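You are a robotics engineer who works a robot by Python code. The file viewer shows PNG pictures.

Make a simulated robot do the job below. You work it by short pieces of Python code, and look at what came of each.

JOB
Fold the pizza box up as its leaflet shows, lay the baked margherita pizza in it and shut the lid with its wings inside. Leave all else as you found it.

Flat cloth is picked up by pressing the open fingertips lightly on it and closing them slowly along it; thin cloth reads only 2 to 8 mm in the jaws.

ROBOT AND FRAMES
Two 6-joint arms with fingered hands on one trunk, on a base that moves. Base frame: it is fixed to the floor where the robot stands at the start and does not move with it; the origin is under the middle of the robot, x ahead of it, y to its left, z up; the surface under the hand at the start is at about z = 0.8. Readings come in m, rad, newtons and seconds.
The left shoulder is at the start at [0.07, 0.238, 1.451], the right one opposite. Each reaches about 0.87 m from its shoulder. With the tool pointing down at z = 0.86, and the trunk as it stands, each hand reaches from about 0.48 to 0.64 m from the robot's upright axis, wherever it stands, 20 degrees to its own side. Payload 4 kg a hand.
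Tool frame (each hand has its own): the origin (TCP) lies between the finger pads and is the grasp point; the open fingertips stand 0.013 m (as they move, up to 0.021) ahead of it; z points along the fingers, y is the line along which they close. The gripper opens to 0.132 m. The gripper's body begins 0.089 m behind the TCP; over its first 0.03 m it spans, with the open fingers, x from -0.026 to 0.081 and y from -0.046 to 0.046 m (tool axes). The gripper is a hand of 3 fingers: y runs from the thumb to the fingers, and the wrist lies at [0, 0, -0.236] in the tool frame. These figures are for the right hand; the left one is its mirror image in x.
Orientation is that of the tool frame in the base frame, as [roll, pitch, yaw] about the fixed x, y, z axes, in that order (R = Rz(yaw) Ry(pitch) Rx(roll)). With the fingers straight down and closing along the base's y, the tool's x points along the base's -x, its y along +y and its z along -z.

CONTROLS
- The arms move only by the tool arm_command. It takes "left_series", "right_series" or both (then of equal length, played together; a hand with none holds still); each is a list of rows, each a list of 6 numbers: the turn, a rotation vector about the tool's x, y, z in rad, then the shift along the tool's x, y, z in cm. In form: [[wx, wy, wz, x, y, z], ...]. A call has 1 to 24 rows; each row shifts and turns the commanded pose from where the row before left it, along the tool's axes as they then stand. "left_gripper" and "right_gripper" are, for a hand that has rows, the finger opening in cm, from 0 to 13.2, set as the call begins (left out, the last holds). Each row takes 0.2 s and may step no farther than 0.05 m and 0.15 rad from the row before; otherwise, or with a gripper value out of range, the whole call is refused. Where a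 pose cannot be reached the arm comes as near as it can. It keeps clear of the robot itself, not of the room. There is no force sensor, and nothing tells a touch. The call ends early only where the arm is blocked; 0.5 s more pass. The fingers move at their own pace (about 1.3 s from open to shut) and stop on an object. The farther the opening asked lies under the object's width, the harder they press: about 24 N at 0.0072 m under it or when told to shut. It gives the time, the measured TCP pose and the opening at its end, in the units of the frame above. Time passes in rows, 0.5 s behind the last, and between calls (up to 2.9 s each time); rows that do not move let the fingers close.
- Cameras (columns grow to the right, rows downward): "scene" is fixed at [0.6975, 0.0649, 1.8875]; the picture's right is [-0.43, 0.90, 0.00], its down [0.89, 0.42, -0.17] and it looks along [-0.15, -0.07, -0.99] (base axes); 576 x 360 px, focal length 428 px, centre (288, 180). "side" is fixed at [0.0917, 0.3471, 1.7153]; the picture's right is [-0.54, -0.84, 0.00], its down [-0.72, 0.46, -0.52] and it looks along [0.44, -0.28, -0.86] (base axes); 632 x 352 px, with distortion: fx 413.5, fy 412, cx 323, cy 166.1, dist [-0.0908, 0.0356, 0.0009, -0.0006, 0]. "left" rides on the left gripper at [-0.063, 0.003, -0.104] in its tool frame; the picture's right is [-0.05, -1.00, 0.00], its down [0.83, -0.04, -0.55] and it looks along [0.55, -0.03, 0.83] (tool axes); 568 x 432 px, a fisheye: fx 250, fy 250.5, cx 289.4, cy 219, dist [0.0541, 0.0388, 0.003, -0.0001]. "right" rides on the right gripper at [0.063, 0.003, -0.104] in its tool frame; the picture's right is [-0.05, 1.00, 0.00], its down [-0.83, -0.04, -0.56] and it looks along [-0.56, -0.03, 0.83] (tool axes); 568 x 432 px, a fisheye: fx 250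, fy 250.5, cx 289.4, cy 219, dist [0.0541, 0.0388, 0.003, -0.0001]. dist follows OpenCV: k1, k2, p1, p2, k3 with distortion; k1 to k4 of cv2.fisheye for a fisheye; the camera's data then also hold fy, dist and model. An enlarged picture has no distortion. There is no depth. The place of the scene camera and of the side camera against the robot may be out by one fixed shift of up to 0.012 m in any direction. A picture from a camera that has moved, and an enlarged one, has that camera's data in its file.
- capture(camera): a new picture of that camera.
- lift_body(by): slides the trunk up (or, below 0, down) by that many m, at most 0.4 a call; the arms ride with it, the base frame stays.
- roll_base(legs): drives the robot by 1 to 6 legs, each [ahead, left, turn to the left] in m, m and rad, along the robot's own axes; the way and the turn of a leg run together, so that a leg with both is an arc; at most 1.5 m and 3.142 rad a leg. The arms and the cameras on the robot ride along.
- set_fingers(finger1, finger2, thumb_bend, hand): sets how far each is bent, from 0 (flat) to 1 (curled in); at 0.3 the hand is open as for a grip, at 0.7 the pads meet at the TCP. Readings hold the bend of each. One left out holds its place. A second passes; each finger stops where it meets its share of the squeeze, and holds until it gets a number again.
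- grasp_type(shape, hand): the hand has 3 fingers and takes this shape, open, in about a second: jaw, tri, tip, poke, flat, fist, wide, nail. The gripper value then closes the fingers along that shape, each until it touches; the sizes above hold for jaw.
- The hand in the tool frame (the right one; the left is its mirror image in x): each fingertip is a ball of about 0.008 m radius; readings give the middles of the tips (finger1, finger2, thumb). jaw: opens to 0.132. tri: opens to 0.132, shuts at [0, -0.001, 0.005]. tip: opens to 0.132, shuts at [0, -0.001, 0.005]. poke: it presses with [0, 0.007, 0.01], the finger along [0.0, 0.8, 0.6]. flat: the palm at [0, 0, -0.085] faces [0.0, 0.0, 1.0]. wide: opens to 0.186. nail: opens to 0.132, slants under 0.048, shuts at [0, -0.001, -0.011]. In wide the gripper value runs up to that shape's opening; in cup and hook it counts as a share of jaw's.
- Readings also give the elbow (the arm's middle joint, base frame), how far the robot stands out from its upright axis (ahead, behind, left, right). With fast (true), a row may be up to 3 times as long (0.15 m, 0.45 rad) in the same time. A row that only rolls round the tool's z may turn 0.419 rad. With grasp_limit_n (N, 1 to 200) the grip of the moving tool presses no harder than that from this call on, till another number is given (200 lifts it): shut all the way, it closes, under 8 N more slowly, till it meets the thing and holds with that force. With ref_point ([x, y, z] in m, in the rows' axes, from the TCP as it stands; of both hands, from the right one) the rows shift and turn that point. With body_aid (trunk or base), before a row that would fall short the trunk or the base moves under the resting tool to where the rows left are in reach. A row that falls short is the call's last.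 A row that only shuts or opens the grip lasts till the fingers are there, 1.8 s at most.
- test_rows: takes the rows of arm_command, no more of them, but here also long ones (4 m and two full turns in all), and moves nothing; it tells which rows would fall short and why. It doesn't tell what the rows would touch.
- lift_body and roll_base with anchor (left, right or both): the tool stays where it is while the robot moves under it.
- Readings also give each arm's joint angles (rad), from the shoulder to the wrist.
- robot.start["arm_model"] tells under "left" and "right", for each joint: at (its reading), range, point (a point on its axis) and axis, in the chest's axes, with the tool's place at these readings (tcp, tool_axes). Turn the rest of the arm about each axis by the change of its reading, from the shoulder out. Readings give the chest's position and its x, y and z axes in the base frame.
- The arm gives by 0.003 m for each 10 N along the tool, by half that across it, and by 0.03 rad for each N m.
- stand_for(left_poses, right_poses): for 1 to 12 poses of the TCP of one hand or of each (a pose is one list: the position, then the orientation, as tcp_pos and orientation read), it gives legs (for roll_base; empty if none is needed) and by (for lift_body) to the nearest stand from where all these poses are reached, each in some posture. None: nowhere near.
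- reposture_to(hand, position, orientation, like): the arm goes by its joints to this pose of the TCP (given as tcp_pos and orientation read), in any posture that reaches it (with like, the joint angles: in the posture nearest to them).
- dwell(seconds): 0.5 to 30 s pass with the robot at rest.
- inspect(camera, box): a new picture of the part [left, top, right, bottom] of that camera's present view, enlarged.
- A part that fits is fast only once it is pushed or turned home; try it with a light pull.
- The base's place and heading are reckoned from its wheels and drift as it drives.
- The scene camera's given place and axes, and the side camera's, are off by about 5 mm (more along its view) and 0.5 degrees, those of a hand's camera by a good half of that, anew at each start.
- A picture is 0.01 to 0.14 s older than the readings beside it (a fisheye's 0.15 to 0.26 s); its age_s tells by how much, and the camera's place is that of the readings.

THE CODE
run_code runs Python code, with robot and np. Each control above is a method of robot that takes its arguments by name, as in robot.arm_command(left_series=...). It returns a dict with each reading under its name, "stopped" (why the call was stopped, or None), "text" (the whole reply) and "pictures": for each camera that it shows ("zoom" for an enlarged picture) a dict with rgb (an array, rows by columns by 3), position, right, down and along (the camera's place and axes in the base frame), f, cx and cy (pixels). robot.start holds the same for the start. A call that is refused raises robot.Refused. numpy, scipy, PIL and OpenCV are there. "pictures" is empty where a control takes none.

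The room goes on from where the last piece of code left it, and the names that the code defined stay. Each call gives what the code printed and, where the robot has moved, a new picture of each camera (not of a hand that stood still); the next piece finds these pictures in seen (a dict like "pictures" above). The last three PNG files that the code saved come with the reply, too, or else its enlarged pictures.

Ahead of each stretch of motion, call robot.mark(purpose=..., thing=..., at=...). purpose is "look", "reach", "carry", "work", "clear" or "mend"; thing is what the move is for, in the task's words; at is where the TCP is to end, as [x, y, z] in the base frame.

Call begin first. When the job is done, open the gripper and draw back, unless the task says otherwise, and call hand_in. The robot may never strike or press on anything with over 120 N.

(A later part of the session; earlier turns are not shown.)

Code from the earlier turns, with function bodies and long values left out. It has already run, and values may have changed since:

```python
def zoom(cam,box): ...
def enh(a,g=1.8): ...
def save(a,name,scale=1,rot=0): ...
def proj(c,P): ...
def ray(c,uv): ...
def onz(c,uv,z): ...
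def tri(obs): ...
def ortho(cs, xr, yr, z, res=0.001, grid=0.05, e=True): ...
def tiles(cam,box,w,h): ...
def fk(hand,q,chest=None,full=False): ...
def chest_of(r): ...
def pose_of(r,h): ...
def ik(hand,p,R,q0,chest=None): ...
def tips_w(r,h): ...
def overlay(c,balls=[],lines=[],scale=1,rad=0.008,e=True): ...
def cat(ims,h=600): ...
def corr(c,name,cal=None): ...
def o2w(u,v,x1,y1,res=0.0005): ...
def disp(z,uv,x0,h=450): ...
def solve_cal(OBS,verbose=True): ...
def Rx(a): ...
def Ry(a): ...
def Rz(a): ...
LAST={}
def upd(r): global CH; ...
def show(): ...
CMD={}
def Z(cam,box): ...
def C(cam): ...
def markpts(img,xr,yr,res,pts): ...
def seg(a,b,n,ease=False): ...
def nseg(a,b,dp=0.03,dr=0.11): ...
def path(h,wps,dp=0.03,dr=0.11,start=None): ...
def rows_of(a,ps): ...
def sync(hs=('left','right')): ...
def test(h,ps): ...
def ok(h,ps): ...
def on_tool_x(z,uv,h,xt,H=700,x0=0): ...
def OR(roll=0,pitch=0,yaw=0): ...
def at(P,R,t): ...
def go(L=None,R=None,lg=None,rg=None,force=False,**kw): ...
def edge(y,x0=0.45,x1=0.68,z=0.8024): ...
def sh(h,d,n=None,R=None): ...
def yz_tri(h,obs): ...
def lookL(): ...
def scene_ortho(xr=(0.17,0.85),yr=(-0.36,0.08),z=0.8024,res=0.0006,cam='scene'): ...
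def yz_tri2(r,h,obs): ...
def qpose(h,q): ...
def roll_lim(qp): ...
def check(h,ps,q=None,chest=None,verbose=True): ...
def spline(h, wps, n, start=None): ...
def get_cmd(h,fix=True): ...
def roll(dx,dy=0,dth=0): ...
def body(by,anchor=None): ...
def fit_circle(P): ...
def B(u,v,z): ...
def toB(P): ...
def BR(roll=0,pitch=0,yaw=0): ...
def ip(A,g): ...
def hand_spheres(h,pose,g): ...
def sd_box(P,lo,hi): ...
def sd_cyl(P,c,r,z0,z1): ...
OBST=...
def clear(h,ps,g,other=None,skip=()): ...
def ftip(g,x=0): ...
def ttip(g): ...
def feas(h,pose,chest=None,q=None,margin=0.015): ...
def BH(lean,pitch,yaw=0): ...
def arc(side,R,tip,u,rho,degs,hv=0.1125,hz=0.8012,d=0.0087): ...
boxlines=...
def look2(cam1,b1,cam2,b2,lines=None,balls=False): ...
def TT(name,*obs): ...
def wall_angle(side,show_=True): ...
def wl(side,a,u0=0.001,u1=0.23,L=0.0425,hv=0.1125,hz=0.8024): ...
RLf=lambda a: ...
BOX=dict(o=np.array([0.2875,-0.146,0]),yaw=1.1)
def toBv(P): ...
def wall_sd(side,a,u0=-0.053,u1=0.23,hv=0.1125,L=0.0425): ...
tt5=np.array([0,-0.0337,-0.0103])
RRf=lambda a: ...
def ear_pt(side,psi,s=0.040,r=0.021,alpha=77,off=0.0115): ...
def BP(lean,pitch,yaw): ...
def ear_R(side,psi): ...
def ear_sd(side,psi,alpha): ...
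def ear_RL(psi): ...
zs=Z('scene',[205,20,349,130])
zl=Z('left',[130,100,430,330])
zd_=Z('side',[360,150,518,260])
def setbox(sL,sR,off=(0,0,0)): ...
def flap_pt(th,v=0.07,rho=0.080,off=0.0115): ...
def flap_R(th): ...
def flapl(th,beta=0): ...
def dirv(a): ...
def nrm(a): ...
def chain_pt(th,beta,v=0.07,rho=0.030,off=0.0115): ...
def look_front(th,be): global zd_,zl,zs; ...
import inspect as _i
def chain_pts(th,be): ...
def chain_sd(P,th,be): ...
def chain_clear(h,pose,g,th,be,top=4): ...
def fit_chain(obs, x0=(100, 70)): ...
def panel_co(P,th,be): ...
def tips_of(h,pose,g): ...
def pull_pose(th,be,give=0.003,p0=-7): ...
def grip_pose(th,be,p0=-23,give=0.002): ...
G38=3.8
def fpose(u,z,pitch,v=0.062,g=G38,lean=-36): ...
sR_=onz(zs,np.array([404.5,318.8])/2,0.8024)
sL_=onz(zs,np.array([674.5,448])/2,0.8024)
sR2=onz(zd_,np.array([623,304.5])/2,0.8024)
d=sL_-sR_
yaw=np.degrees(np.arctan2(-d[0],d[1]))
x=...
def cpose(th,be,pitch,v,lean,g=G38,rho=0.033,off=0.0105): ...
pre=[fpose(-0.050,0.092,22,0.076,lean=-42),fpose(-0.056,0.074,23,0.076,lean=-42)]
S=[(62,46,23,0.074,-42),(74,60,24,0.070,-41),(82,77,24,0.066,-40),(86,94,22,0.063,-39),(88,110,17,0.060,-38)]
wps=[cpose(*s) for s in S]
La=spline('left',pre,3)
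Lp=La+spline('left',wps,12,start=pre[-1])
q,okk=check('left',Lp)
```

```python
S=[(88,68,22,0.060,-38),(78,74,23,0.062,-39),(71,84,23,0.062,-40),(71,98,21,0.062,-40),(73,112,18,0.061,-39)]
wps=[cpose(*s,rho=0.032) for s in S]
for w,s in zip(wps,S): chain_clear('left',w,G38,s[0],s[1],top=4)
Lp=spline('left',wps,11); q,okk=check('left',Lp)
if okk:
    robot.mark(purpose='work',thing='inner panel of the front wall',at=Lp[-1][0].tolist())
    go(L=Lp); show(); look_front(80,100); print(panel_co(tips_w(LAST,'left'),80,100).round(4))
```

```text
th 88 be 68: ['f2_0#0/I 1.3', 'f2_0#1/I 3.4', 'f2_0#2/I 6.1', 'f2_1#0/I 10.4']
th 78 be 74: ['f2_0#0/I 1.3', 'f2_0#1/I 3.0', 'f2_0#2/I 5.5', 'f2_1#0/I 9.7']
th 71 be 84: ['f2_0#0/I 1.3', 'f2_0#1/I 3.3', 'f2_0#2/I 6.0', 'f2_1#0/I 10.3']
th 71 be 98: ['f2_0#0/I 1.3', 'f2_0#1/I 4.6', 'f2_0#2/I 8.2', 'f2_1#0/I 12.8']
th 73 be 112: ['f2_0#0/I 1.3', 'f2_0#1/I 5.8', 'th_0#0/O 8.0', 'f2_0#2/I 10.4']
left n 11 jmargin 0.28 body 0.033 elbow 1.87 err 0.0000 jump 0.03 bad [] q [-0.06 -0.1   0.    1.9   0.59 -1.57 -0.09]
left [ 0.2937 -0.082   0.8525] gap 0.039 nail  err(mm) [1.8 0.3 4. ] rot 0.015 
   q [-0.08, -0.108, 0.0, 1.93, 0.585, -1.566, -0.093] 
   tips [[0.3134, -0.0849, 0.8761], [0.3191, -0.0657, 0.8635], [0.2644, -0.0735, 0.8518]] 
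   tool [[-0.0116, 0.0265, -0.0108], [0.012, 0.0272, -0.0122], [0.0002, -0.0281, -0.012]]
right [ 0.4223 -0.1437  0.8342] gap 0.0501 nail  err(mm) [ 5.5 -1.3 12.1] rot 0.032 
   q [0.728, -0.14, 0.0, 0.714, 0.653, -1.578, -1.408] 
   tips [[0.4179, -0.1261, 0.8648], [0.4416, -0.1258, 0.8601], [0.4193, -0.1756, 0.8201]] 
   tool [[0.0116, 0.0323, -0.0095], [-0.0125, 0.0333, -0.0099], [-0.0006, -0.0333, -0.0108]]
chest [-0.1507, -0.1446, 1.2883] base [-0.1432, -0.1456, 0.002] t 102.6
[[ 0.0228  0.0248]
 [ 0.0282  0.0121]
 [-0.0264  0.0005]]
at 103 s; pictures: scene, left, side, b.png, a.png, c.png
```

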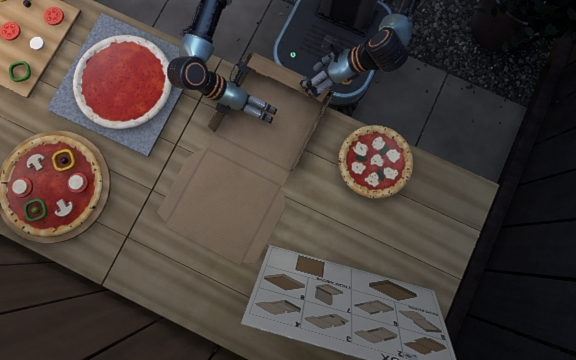

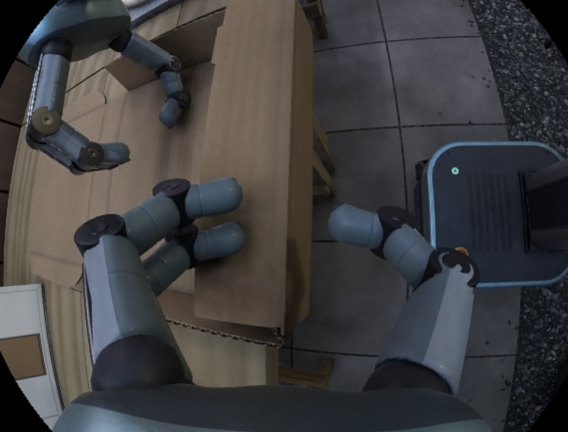

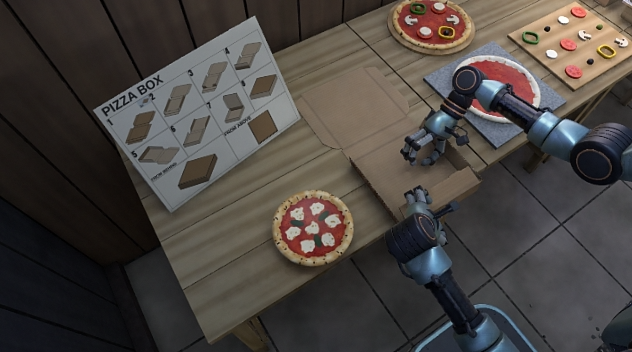

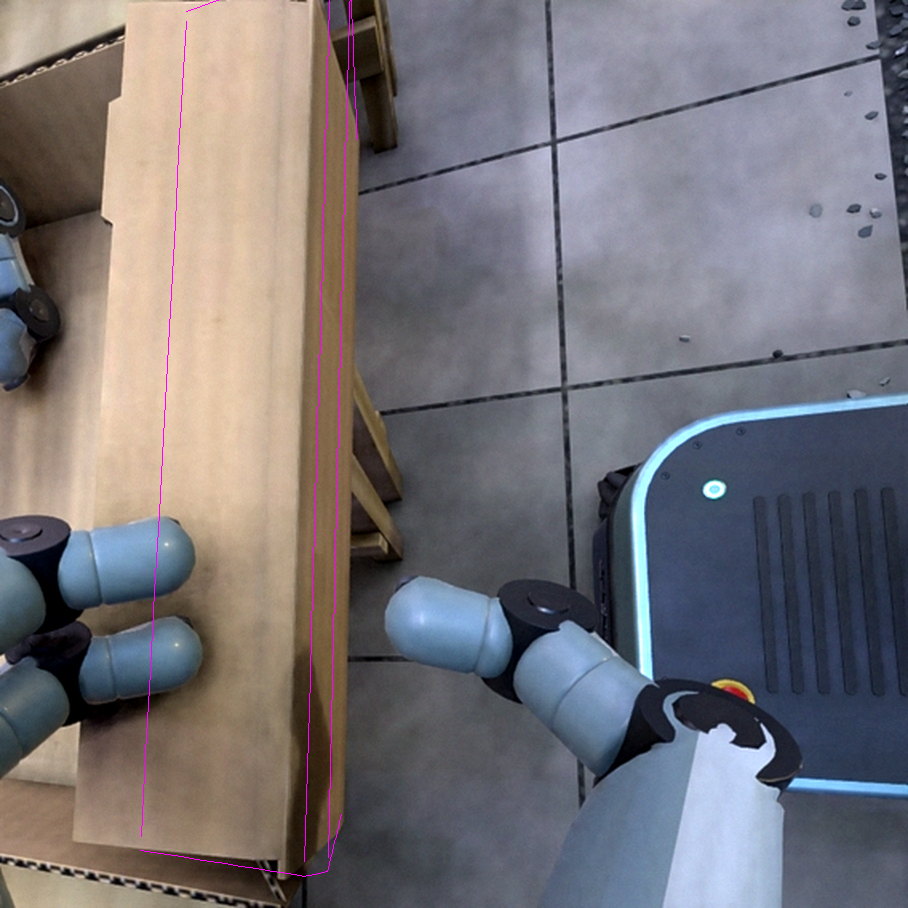

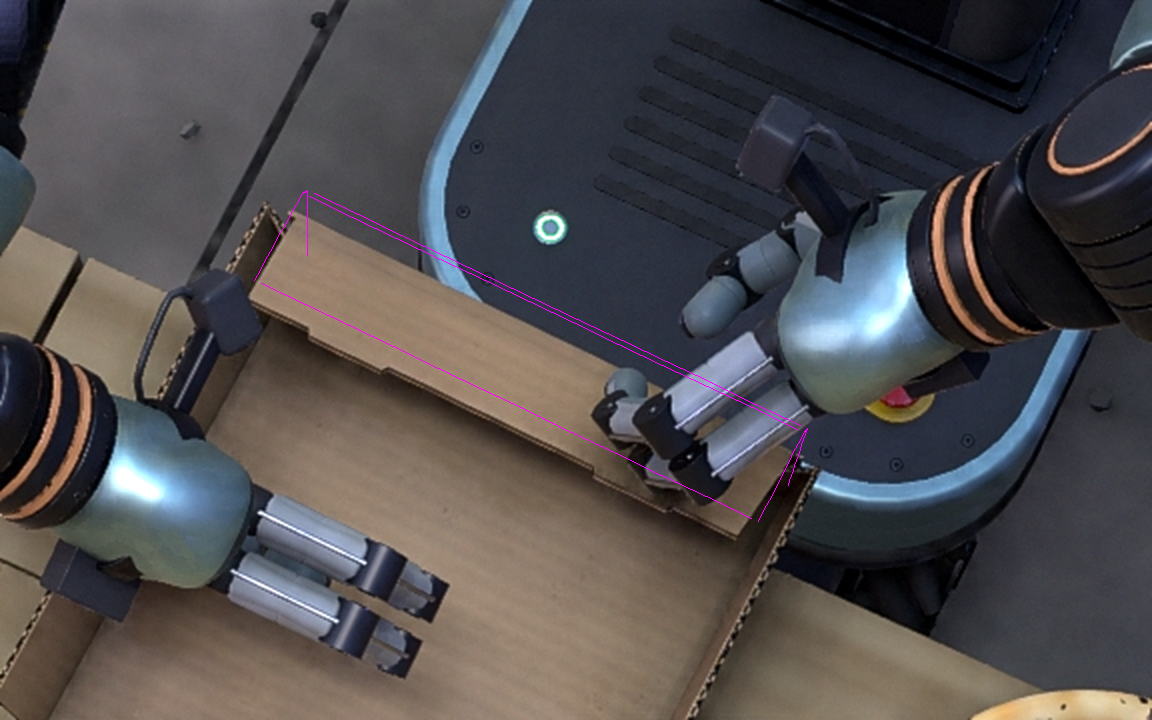

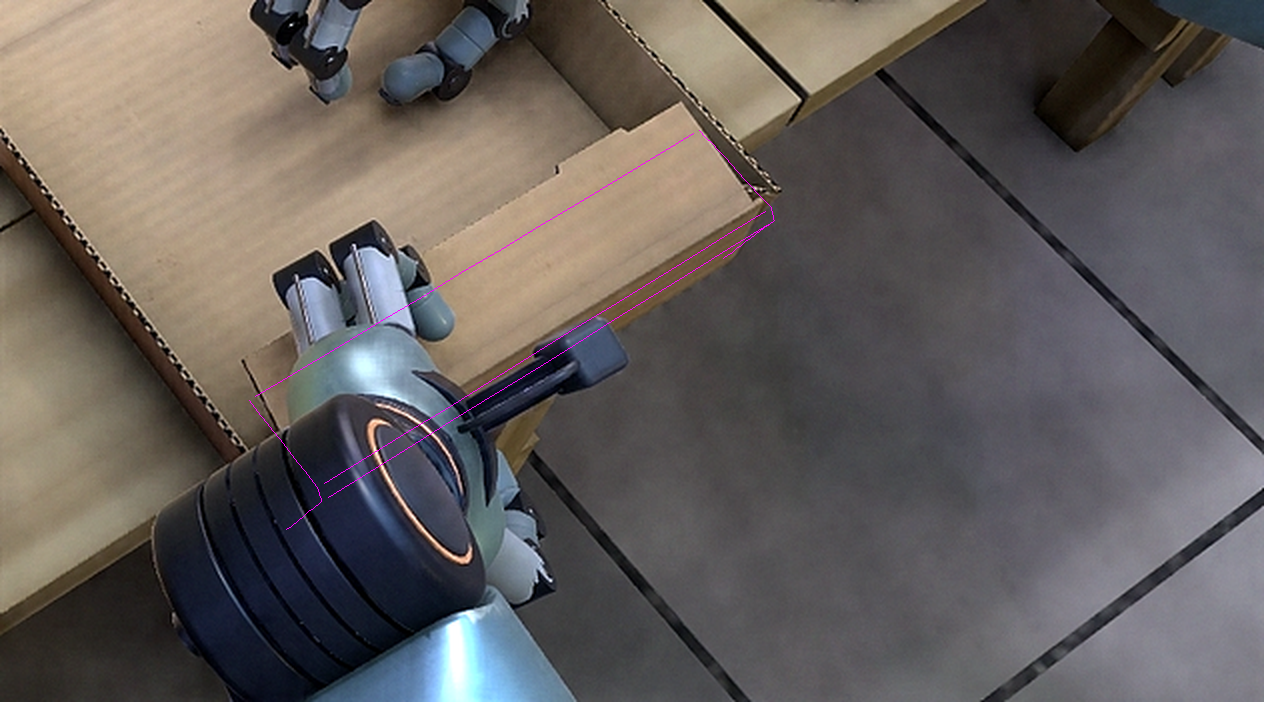

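```python
x=fit_chain([(zl,np.array([78,780])/1.6,3),(zl,np.array([101,400])/1.6,3),(zl,np.array([290,760])/1.6,1),(zl,np.array([306,300])/1.6,1),
 (zs,np.array([490,421])/2,3),(zs,np.array([450,283])/2,1),(zd_,np.array([500,206])/2,3),(zd_,np.array([650,263])/2,1)],(90,84))
print(panel_co(tips_w(LAST,'left'),*x).round(4))
def zat(cam,P,w,h=None):
    c=C(cam); u=proj(c,P); h=h or w*c['rgb'].shape[0]/c['rgb'].shape[1]
    H,W=c['rgb'].shape[:2]
    l=int(np.clip(u[0]-w/2,0,W-w)); t=int(np.clip(u[1]-h/2,0,H-h))
    return Z(cam,[l,t,int(l+w),int(t+h)])
za=zat('scene',B(0.01,-0.105,0.845),48,36); zb=zat('side',B(0.01,-0.105,0.845),52,36); zc=zat('left',B(0.01,0.108,0.845),110,90)
save(enh(za['rgb']),'a.png',2);save(enh(zb['rgb']),'b.png',2);save(enh(zc['rgb']),'c.png',1.6)
```

```text
theta,beta [94.5 73.7] res mm [-1.1 -1.6  2.2  2.3 -2.5  2.  -1.6  0.3]
[[ 0.0161  0.0215]
 [ 0.0188  0.008 ]
 [-0.0371  0.0078]]
at 103 s; pictures: a.png, b.png, c.png
```

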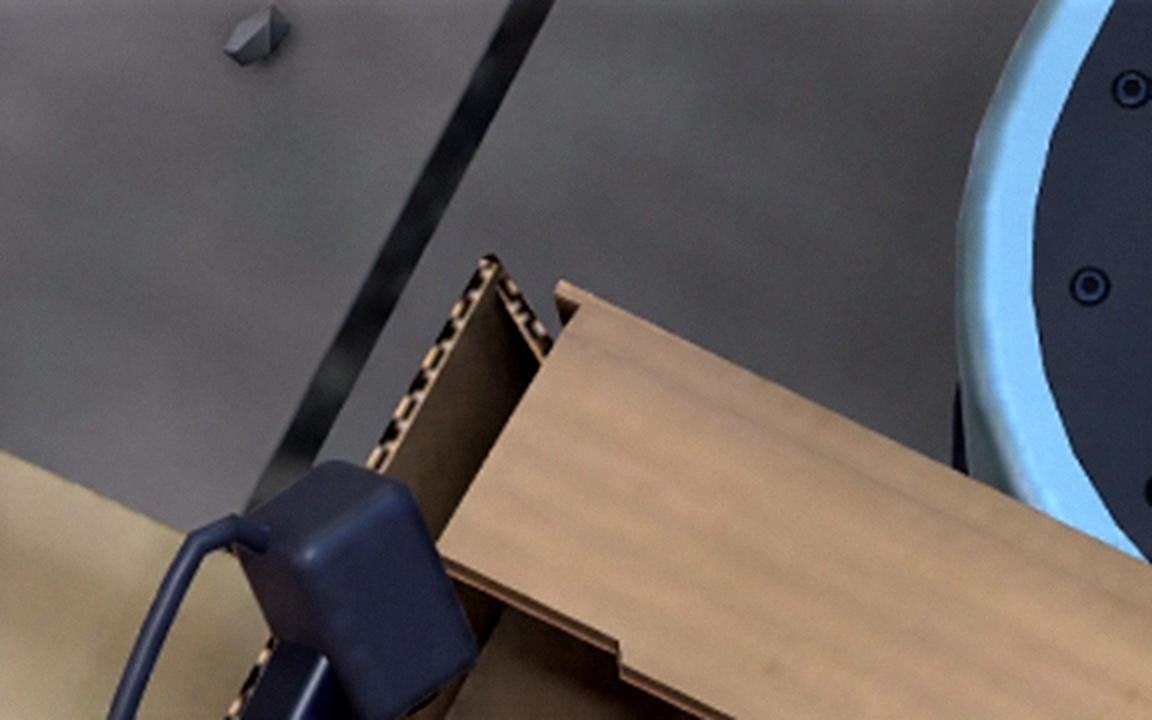

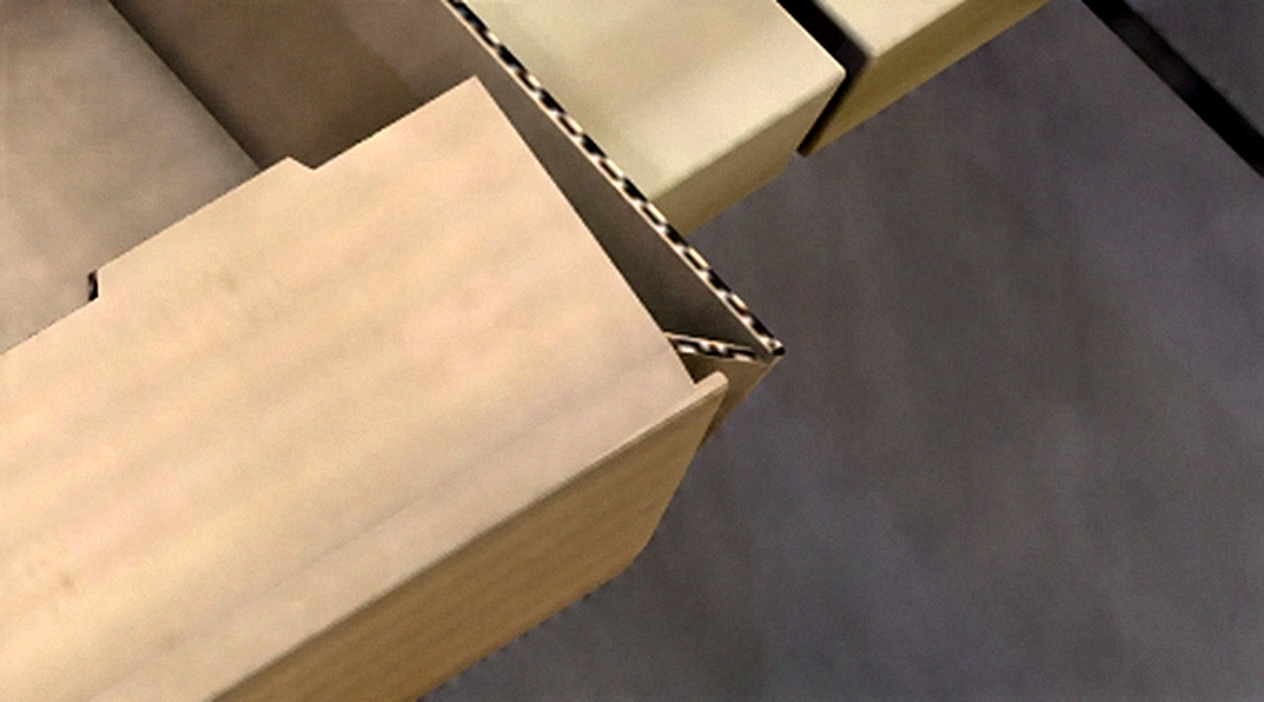

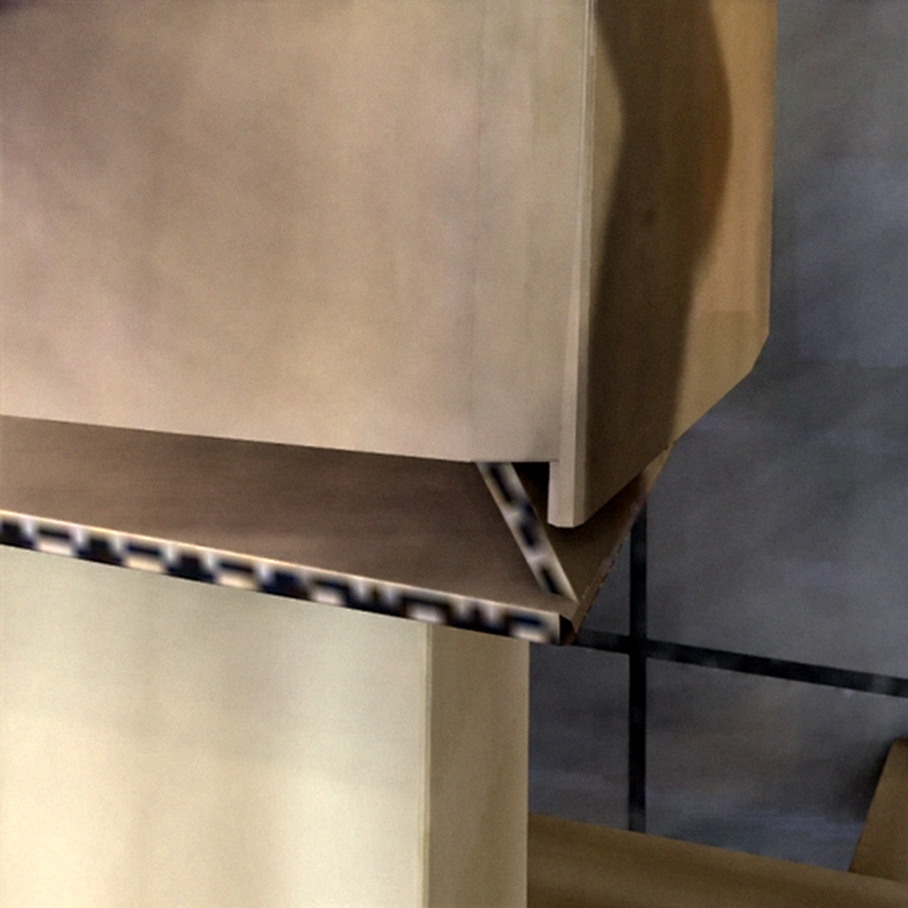

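```python
print(toBv(tips_of('left',CMD['left'],G38)).round(4)-[0,0,0.8024])
wps=[fpose(0.0215,0.049,17,0.061,lean=-39),fpose(0.022,0.042,16,0.061,lean=-39)]
Lp=spline('left',wps,4); q,okk=check('left',Lp)
def corners():
    global za,zb,zc
    za=zat('scene',B(0.02,-0.085,0.845),64,40); zb=zat('side',B(0.02,-0.085,0.845),70,44); zc=Z('left',[200,100,420,330])
    save(enh(za['rgb']),'a.png',1.6);save(enh(zb['rgb']),'b.png',1.6);save(enh(zc['rgb']),'c.png',1.6)
if okk:
    robot.mark(purpose='work',thing='inner panel of the front wall',at=Lp[-1][0].tolist())
    go(L=Lp); show(); corners(); print(toBv(tips_w(LAST,'left')).round(4)-[0,0,0.8024])
```

```text
[[ 0.0183  0.0424  0.0696]
 [ 0.0234  0.061   0.0554]
 [-0.0323  0.0532  0.0455]]
left n 4 jmargin 0.30 body 0.054 elbow 1.85 err 0.0000 jump 0.04 bad [] q [-0.06 -0.1   0.    1.85  0.59 -1.56 -0.1 ]
left [ 0.2927 -0.0819  0.85  ] gap 0.0394 nail  err(mm) [ 2.6 -0.  14.3] rot 0.044 
   q [-0.075, -0.101, 0.0, 1.913, 0.593, -1.56, -0.106] 
   tips [[0.3122, -0.085, 0.8737], [0.3188, -0.0662, 0.8625], [0.2635, -0.073, 0.8492]] 
   tool [[-0.0116, 0.0265, -0.0108], [0.0111, 0.0282, -0.0129], [0.0002, -0.0281, -0.012]]
right [ 0.4217 -0.1436  0.8345] gap 0.0501 nail  err(mm) [ 4.9 -1.2 12.4] rot 0.031 
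   q [0.733, -0.138, 0.0, 0.702, 0.656, -1.571, -1.421] 
   tips [[0.417, -0.1261, 0.8652], [0.4407, -0.1257, 0.8606], [0.419, -0.1755, 0.8203]] 
   tool [[0.0116, 0.0323, -0.0095], [-0.0125, 0.0333, -0.0099], [-0.0006, -0.0333, -0.0108]]
chest [-0.1518, -0.1455, 1.289] base [-0.1432, -0.1456, 0.002] t 103.9
[[ 0.0177  0.0432  0.0713]
 [ 0.024   0.0621  0.0601]
 [-0.0313  0.0543  0.0468]]
at 104 s; pictures: scene, side, a.png, b.png, c.png
```

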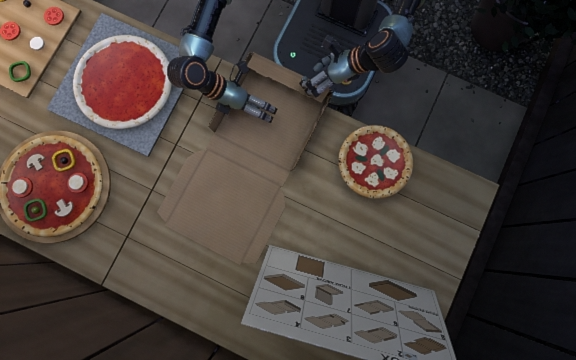

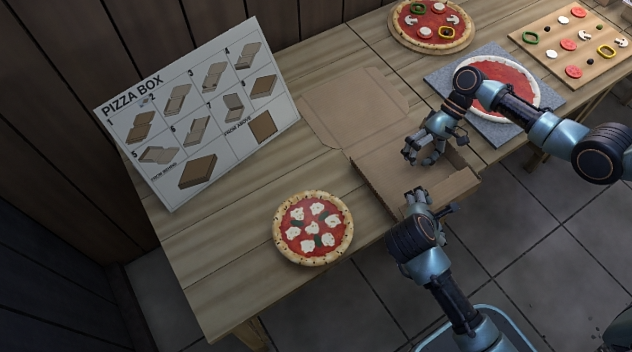

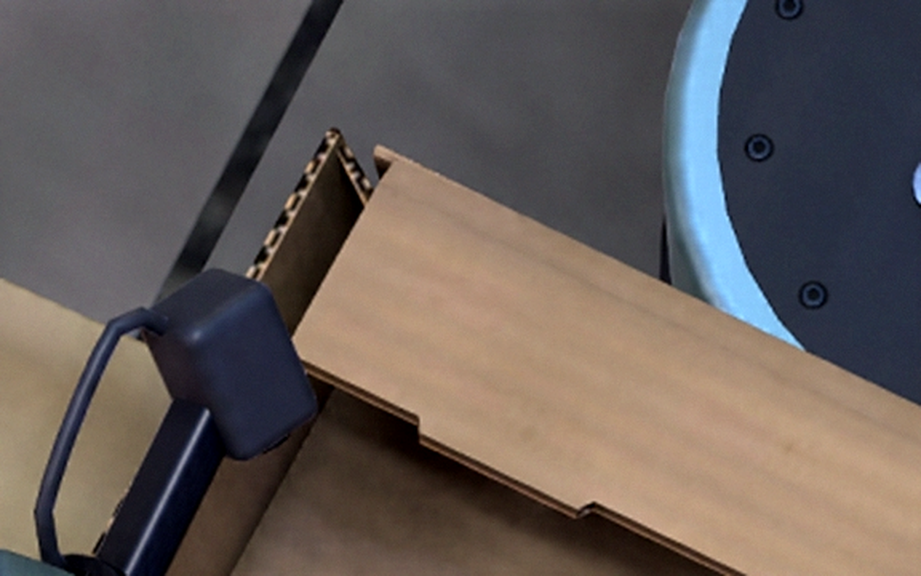

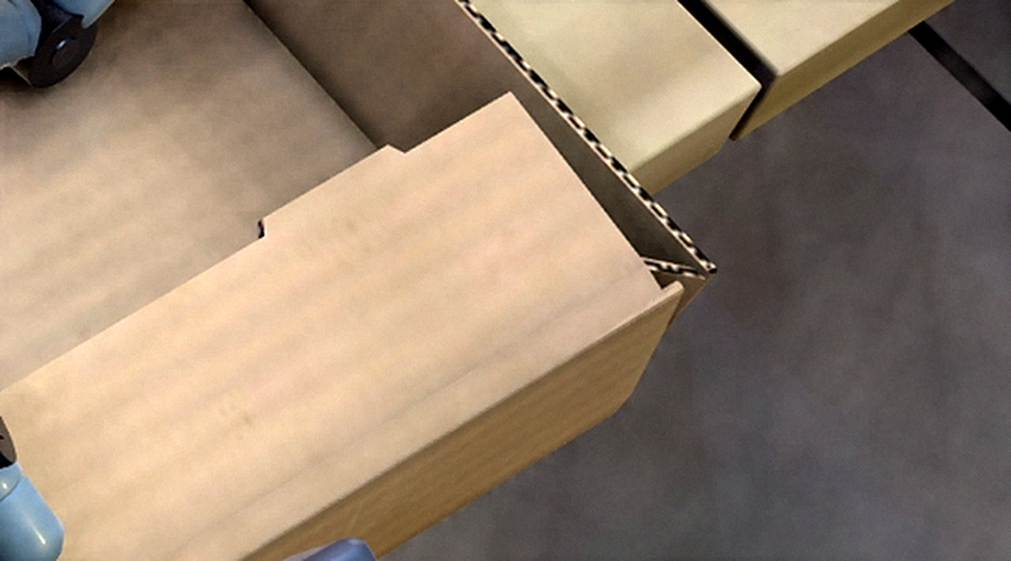

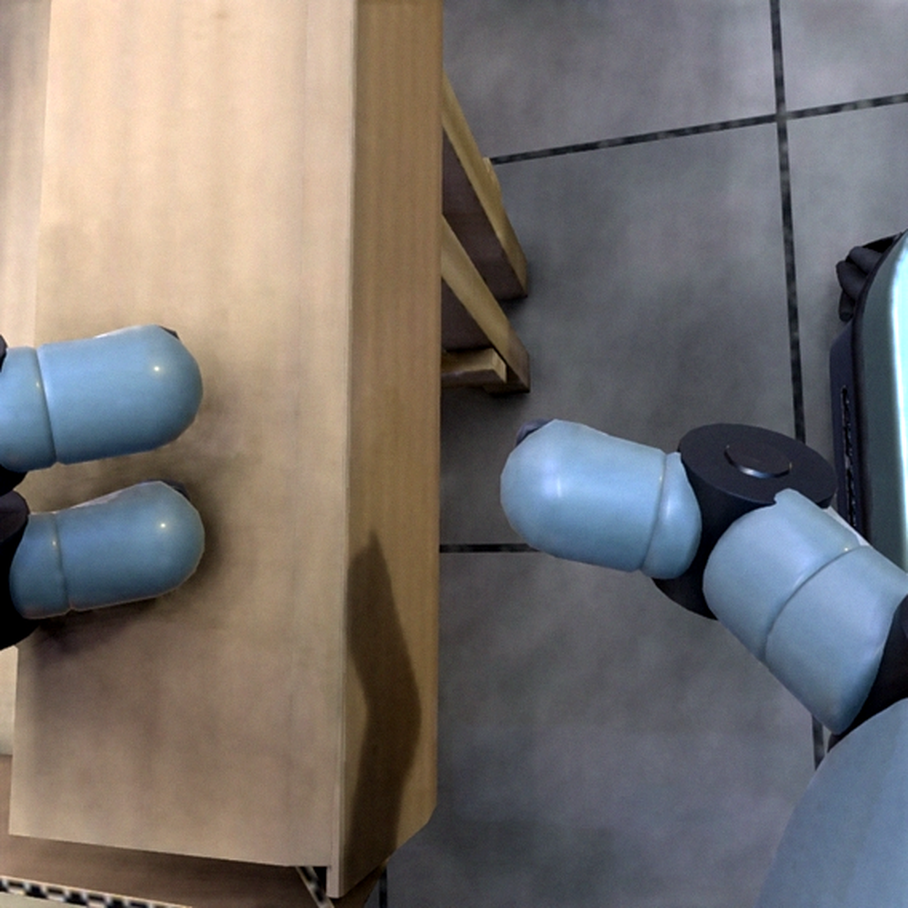

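```python
OBST['wallR']=wall_sd(-1,79,u0=0.0); OBST['wallL']=wall_sd(1,82,u0=0.0)
OBST['flap']=lambda P: chain_sd(P,93,78).min(0)
for k in ('earL','earR'): OBST.pop(k,None)
Lw=[fpose(0.025,0.0545,16,0.061,lean=-39),fpose(0.041,0.058,18,0.061,lean=-39),fpose(0.0385,0.0550,18,0.061,lean=-39)]
Lp=path('left',[(*Lw[0],2),(*Lw[1],3),(*Lw[2],1)]); check('left',Lp)
def rth(u,v,z,lean,pitch=0,yaw=0): return at(B(u,v,0.8024+z),BH(lean,pitch,yaw),tt5)
print(toBv(tips_of('right',CMD['right'],5)).round(4)-[0,0,0.8024])
Rw=[rth(0.118,-0.046,0.035,43,-13),rth(0.105,-0.075,0.066,38,-8),rth(0.065,-0.125,0.066,30,-2),rth(0.036,-0.142,0.050,27,2),rth(0.034,-0.141,0.034,27,3)]
Rp=spline('right',Rw,11); check('right',Rp); clear('right',Rp[1:],5,([Lw[-1]],G38))
Rq=[rth(0.034,-0.1225,0.034,27,3)]; Rp2=path('right',[(*Rq[0],3)],start=Rw[-1]); check('right',Rp+Rp2); clear('right',Rp2,5,([Lw[-1]],G38)); print(toBv(tips_of('right',Rq[0],5)).round(4)-[0,0,0.8024])
```

```text
left n 6 jmargin 0.30 body 0.059 elbow 1.84 err 0.0000 jump 0.05 bad [] q [-0.02 -0.1   0.    1.84  0.6  -1.56 -0.1 ]
[[ 0.1186  0.0049  0.052 ]
 [ 0.1419  0.0053  0.0462]
 [ 0.12   -0.0447  0.0043]]
right n 11 jmargin 0.12 body 0.027 elbow 0.75 err 0.0000 jump 0.16 bad [] q [ 0.18 -0.13  0.    1.7   0.35 -1.8  -1.45]
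right clear: {'table': '27mm@9 th_0', 'wallR': '10mm@9 th_0', 'flap': '-0mm@9 f2_0'}
right n 14 jmargin 0.12 body -0.031 elbow 0.75 err 0.0000 jump 0.16 bad [12, 13] q [ 0.18 -0.19  0.    1.69  0.29 -1.8  -1.46]
right clear: {'table': '27mm@2 th_0', 'wallR': '-9mm@2 th_0', 'flap': '-0mm@1 f2_0'}
[[ 0.0204 -0.0624  0.0634]
 [ 0.0444 -0.0624  0.0646]
 [ 0.034  -0.1234  0.0344]]
at 104 s; pictures: none, as the robot has not moved
```

```python
Rw=[rth(0.118,-0.046,0.035,43,-13),rth(0.105,-0.075,0.066,39,-8),rth(0.065,-0.125,0.066,33,-2),rth(0.036,-0.142,0.050,31,2),rth(0.034,-0.141,0.033,31,3)]
Rp=spline('right',Rw,11); Rq=rth(0.034,-0.1225,0.033,31,3); Rp2=path('right',[(*Rq,3)],start=Rw[-1]); q,okk=check('right',Rp+Rp2)
if okk:
    robot.mark(purpose='work',thing='inner panel of the front wall',at=Lp[-1][0].tolist())
    go(L=Lp); show(); print(toBv(tips_w(LAST,'left')).round(4)-[0,0,0.8024])
    robot.mark(purpose='reach',thing='right side wall',at=Rp[-1][0].tolist())
    go(R=Rp); show(); corners()
```

```text
right n 14 jmargin 0.14 body 0.018 elbow 0.75 err 0.0000 jump 0.16 bad [] q [ 0.18 -0.14  0.    1.68  0.41 -1.78 -1.44]
left [ 0.3044 -0.0833  0.8525] gap 0.0349 nail  err(mm) [-2.5 -1.1  4.8] rot 0.009 
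   q [-0.04, -0.103, 0.0, 1.888, 0.588, -1.567, -0.103] 
   tips [[0.3239, -0.0866, 0.8762], [0.3237, -0.0668, 0.8626], [0.2752, -0.0743, 0.8518]] 
   tool [[-0.0116, 0.0265, -0.0108], [0.0116, 0.0208, -0.0133], [0.0002, -0.0281, -0.012]]
right [ 0.4218 -0.1436  0.8346] gap 0.0501 nail  err(mm) [ 5.  -1.2 12.5] rot 0.031 
   q [0.733, -0.138, 0.0, 0.703, 0.656, -1.573, -1.421] 
   tips [[0.4171, -0.1261, 0.8653], [0.4408, -0.1257, 0.8607], [0.4191, -0.1755, 0.8204]] 
   tool [[0.0116, 0.0323, -0.0095], [-0.0125, 0.0333, -0.0099], [-0.0006, -0.0333, -0.0108]]
chest [-0.1516, -0.1453, 1.2887] base [-0.1434, -0.1456, 0.002] t 105.6
[[ 0.0294  0.0418  0.0738]
 [ 0.0288  0.0616  0.0602]
 [-0.0195  0.0532  0.0494]]
left [ 0.3089 -0.082   0.8506] gap 0.0382 nail  err(mm) [2.  0.2 2.9] rot 0.012 
   q [-0.035, -0.101, 0.0, 1.88, 0.59, -1.56, -0.106] 
   tips [[0.3283, -0.0853, 0.8744], [0.3343, -0.066, 0.8604], [0.2797, -0.073, 0.8498]] 
   tool [[-0.0116, 0.0265, -0.0108], [0.0129, 0.0265, -0.0113], [0.0002, -0.0281, -0.012]]
right [ 0.3253 -0.2352  0.844 ] gap 0.0499 nail  err(mm) [-0.1  0.1  0.1] rot 0.003 
   q [0.161, -0.082, 0.0, 1.724, 0.471, -1.792, -1.428] 
   tips [[0.3128, -0.2123, 0.8682], [0.3368, -0.212, 0.8703], [0.3251, -0.2703, 0.8359]] 
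   tool [[0.0116, 0.0323, -0.0095], [-0.0125, 0.0333, -0.0099], [0.0, -0.0342, -0.0112]]
chest [-0.1469, -0.1453, 1.2879] base [-0.1433, -0.1456, 0.002] t 109.0
at 109 s; pictures: scene, right, left, side, a.png, b.png, c.png
```

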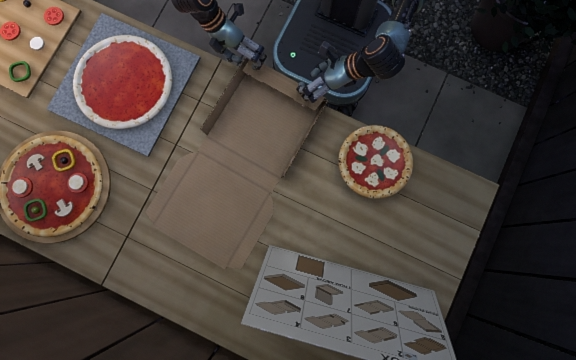

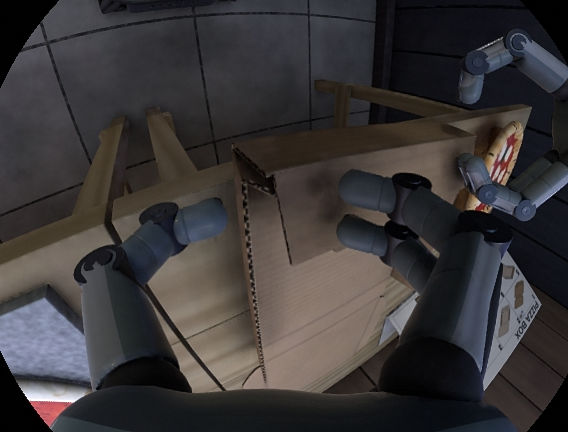

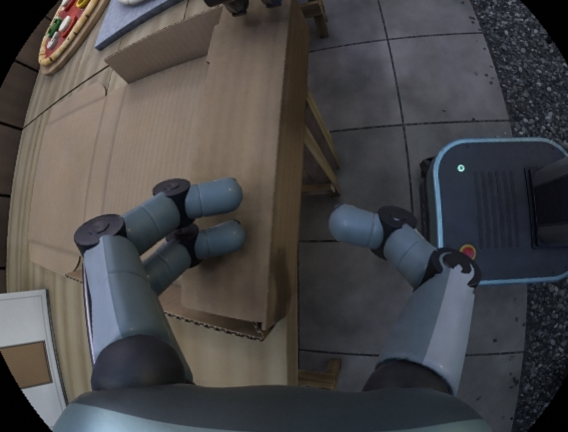

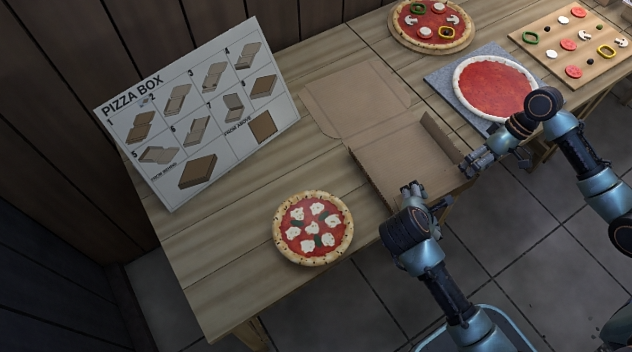

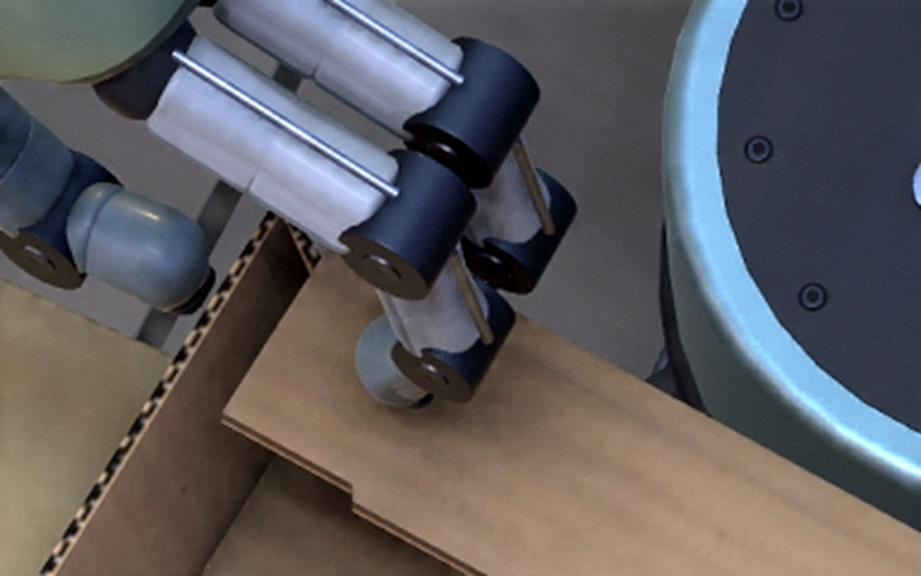

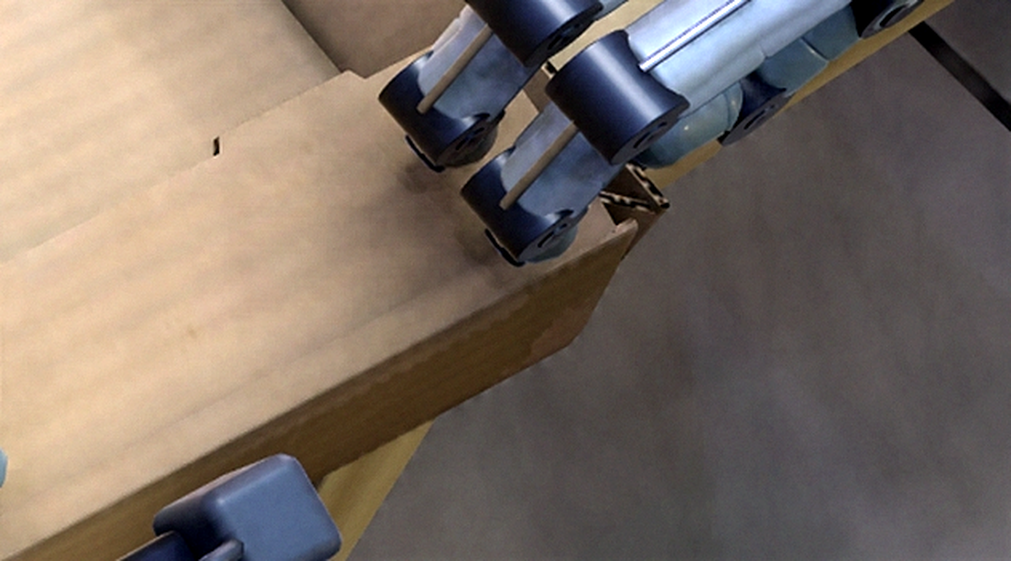

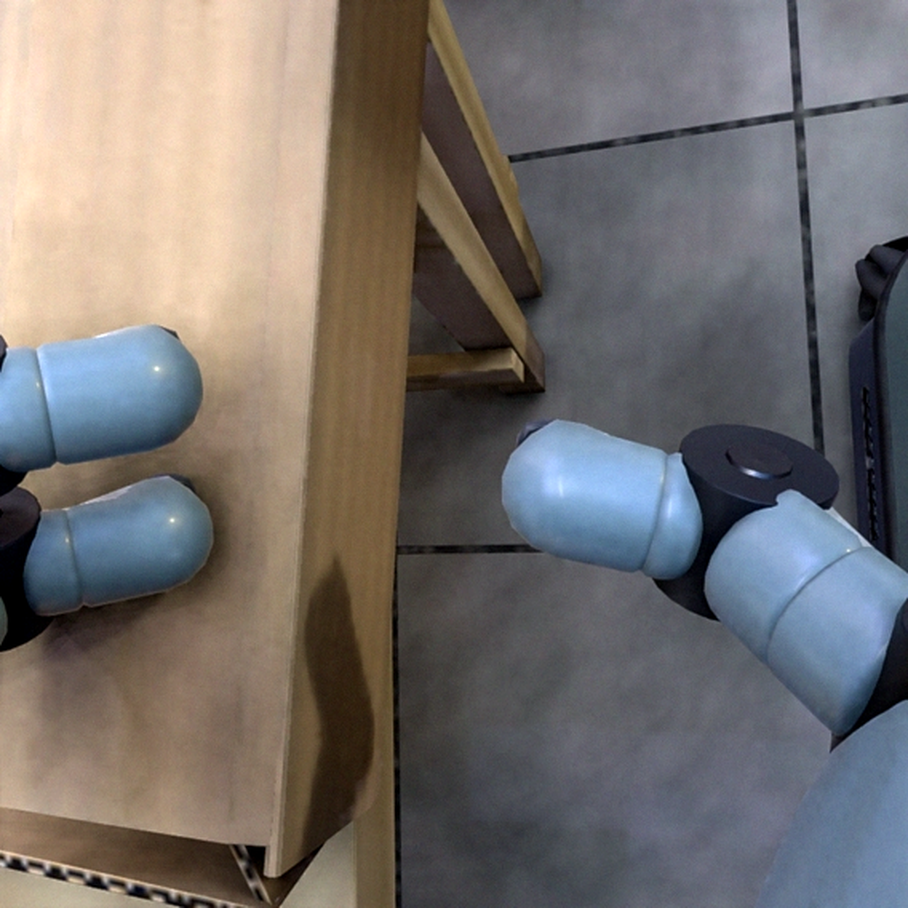

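```python
zs=Z('scene',[130,30,350,290]); zd_=Z('side',[280,40,520,260]); zr=Z('right',[160,100,400,400])
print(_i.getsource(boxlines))
save(overlay(zs,[],boxlines(),1.6),'a.png');save(overlay(zd_,[],boxlines(),1.8),'b.png');save(overlay(zr,[],[],1.6),'c.png')
```

```text
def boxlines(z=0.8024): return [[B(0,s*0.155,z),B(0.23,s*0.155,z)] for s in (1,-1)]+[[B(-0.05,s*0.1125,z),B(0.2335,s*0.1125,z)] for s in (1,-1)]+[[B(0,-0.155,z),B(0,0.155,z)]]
at 109 s; pictures: a.png, b.png, c.png
```

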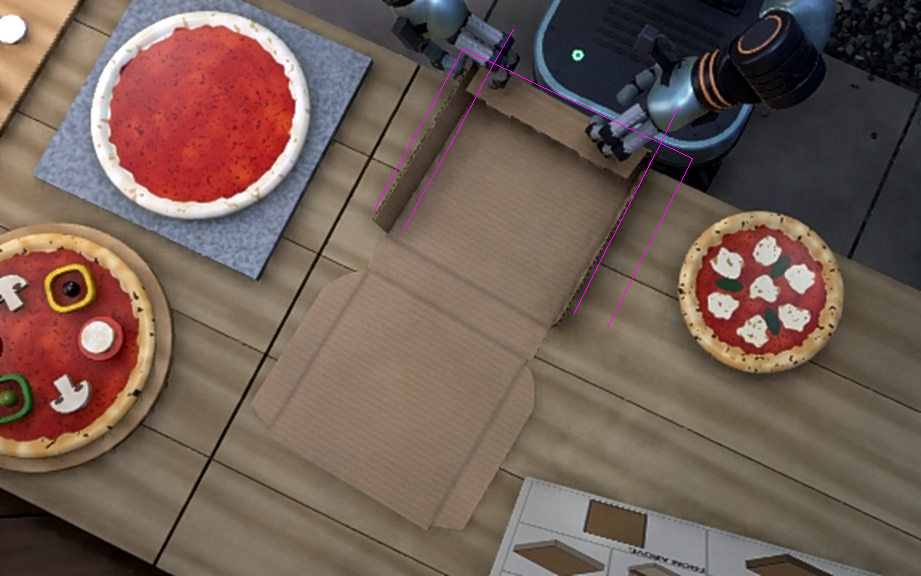

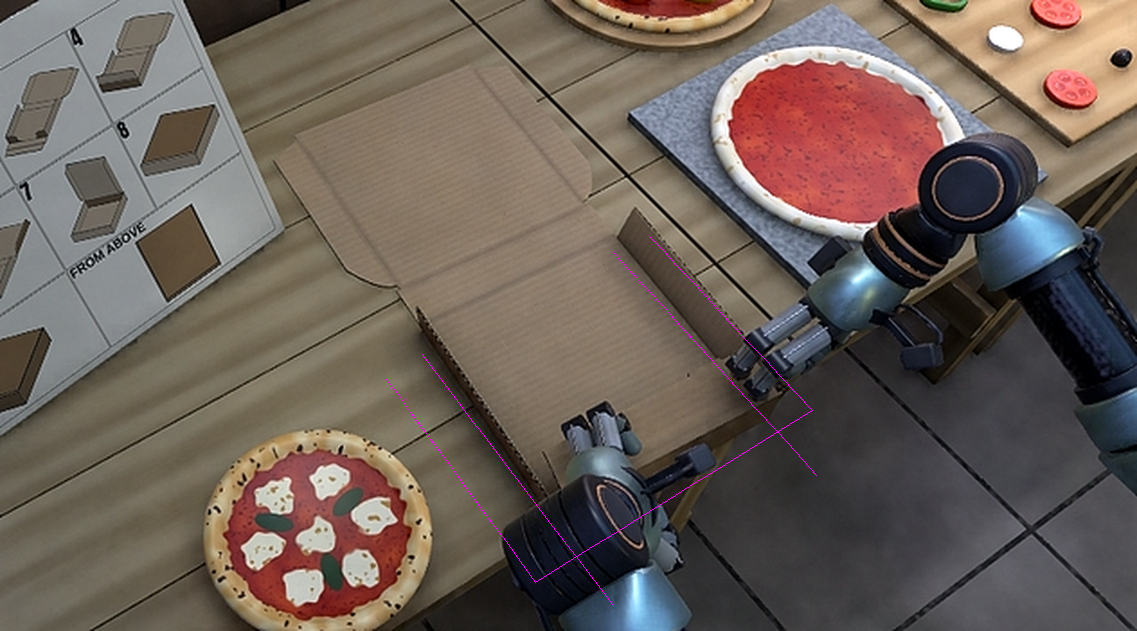

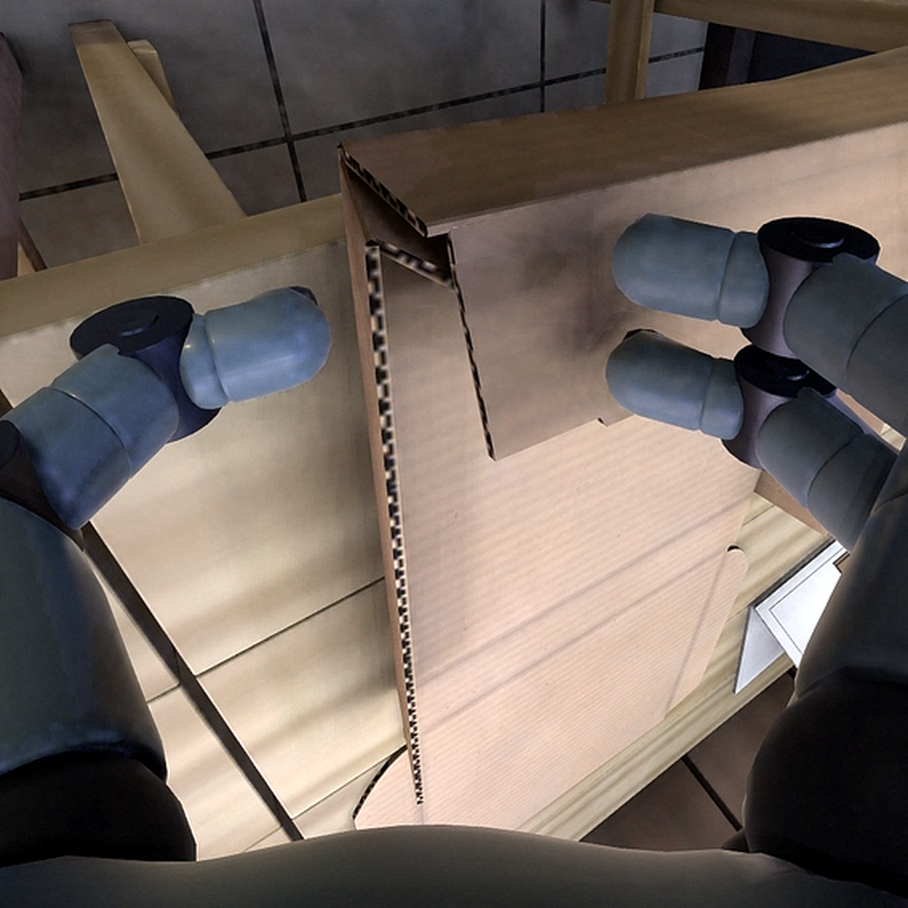

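```python
def T2(a,b,sa=1.6,sb=1.8,ca=None,cb=None):
    ca=ca or zs; cb=cb or zd_
    da=ray(ca,np.array(a)/sa); db=ray(cb,np.array(b)/sb)
    A=np.c_[da,-db]; t=np.linalg.lstsq(A,cb['position']-ca['position'],rcond=None)[0]
    Pa=ca['position']+t[0]*da; Pb=cb['position']+t[1]*db
    return (Pa+Pb)/2,np.linalg.norm(Pa-Pb)
for n,a,b in (('lidL',(431,528),(294,135)),('lidR',(270,431),(470,65)),('RwallBot',(386,233),(617,236)),('RwallTop',(373,215),(636,209)),('LwallTop',(558,325),(419,307))):
    P,e=T2(a,b); print(n,P.round(4),round(e,4))
print(onz(zr,np.array([342,147])/1.6,0.8024))
```

```text
lidL [ 0.8181 -0.0571  0.809 ] 0.0004
lidR [ 0.8014 -0.271   0.8088] 0.001
RwallBot [ 0.5378 -0.2603  0.8035] 0.0016
RwallTop [ 0.5325 -0.2699  0.8453] 0.0039
LwallTop [ 0.5534 -0.028   0.8438] 0.0028
[ 0.3056 -0.2446  0.8024]
at 109 s; pictures: none, as the robot has not moved
```

```python
BOX['o']=np.array([0.3148,-0.130,0]); BOX['yaw']=-4.3
print(toBv(tips_w(LAST,'left')).round(4)-[0,0,0.8024]); print(toBv(tips_w(LAST,'right')).round(4)-[0,0,0.8024])
Rw=[rth(0.028,-0.134,0.031,31,2),rth(0.029,-0.1220,0.028,31,0)]
Rp=path('right',[(*Rw[0],1),(*Rw[1],3)]); q,okk=check('right',Rp); print(toBv(tips_of('right',Rw[-1],5)).round(4)-[0,0,0.8024])
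def corners2():
    global zr,zl,zs
    zr=Z('right',[180,110,400,300]); zl=Z('left',[140,190,340,370]); zs=Z('scene',[215,35,335,130])
    save(enh(zr['rgb']),'a.png',1.6);save(enh(zl['rgb']),'b.png',1.6);save(enh(zs['rgb']),'c.png',1.8)
if okk:
    robot.mark(purpose='work',thing='right side wall',at=Rp[-1][0].tolist())
    go(R=Rp); show(); corners2()
```

```text
[[ 0.0102  0.0456  0.072 ]
 [ 0.0146  0.0652  0.058 ]
 [-0.0393  0.0542  0.0474]]
[[ 0.0042 -0.0822  0.0658]
 [ 0.0281 -0.0801  0.0679]
 [ 0.0208 -0.1391  0.0335]]
right n 4 jmargin 0.24 body 0.034 elbow 1.63 err 0.0000 jump 0.05 bad [] q [ 0.21 -0.12  0.    1.63  0.43 -1.77 -1.37]
[[ 0.017  -0.0641  0.0622]
 [ 0.041  -0.0641  0.0622]
 [ 0.029  -0.1229  0.0283]]
left [ 0.3092 -0.083   0.849 ] gap 0.039 nail  err(mm) [ 2.3 -0.8  1.3] rot 0.013 
   q [-0.035, -0.099, 0.0, 1.878, 0.592, -1.559, -0.106] 
   tips [[0.3287, -0.0863, 0.8728], [0.3359, -0.0675, 0.8592], [0.28, -0.0741, 0.8482]] 
   tool [[-0.0116, 0.0265, -0.0108], [0.0126, 0.0279, -0.0109], [0.0002, -0.0281, -0.012]]
right [ 0.3366 -0.2214  0.8397] gap 0.0499 nail  err(mm) [-0.5 -1.7  0.8] rot 0.008 
   q [0.199, -0.126, 0.0, 1.66, 0.421, -1.778, -1.363] 
   tips [[0.3267, -0.1977, 0.8643], [0.3508, -0.1989, 0.8653], [0.3338, -0.257, 0.8312]] 
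   tool [[0.0116, 0.0323, -0.0095], [-0.0125, 0.0333, -0.0099], [0.0, -0.035, -0.011]]
chest [-0.1455, -0.147, 1.2881] base [-0.1433, -0.1457, 0.002] t 110.5
at 111 s; pictures: scene, right, side, a.png, b.png, c.png
```

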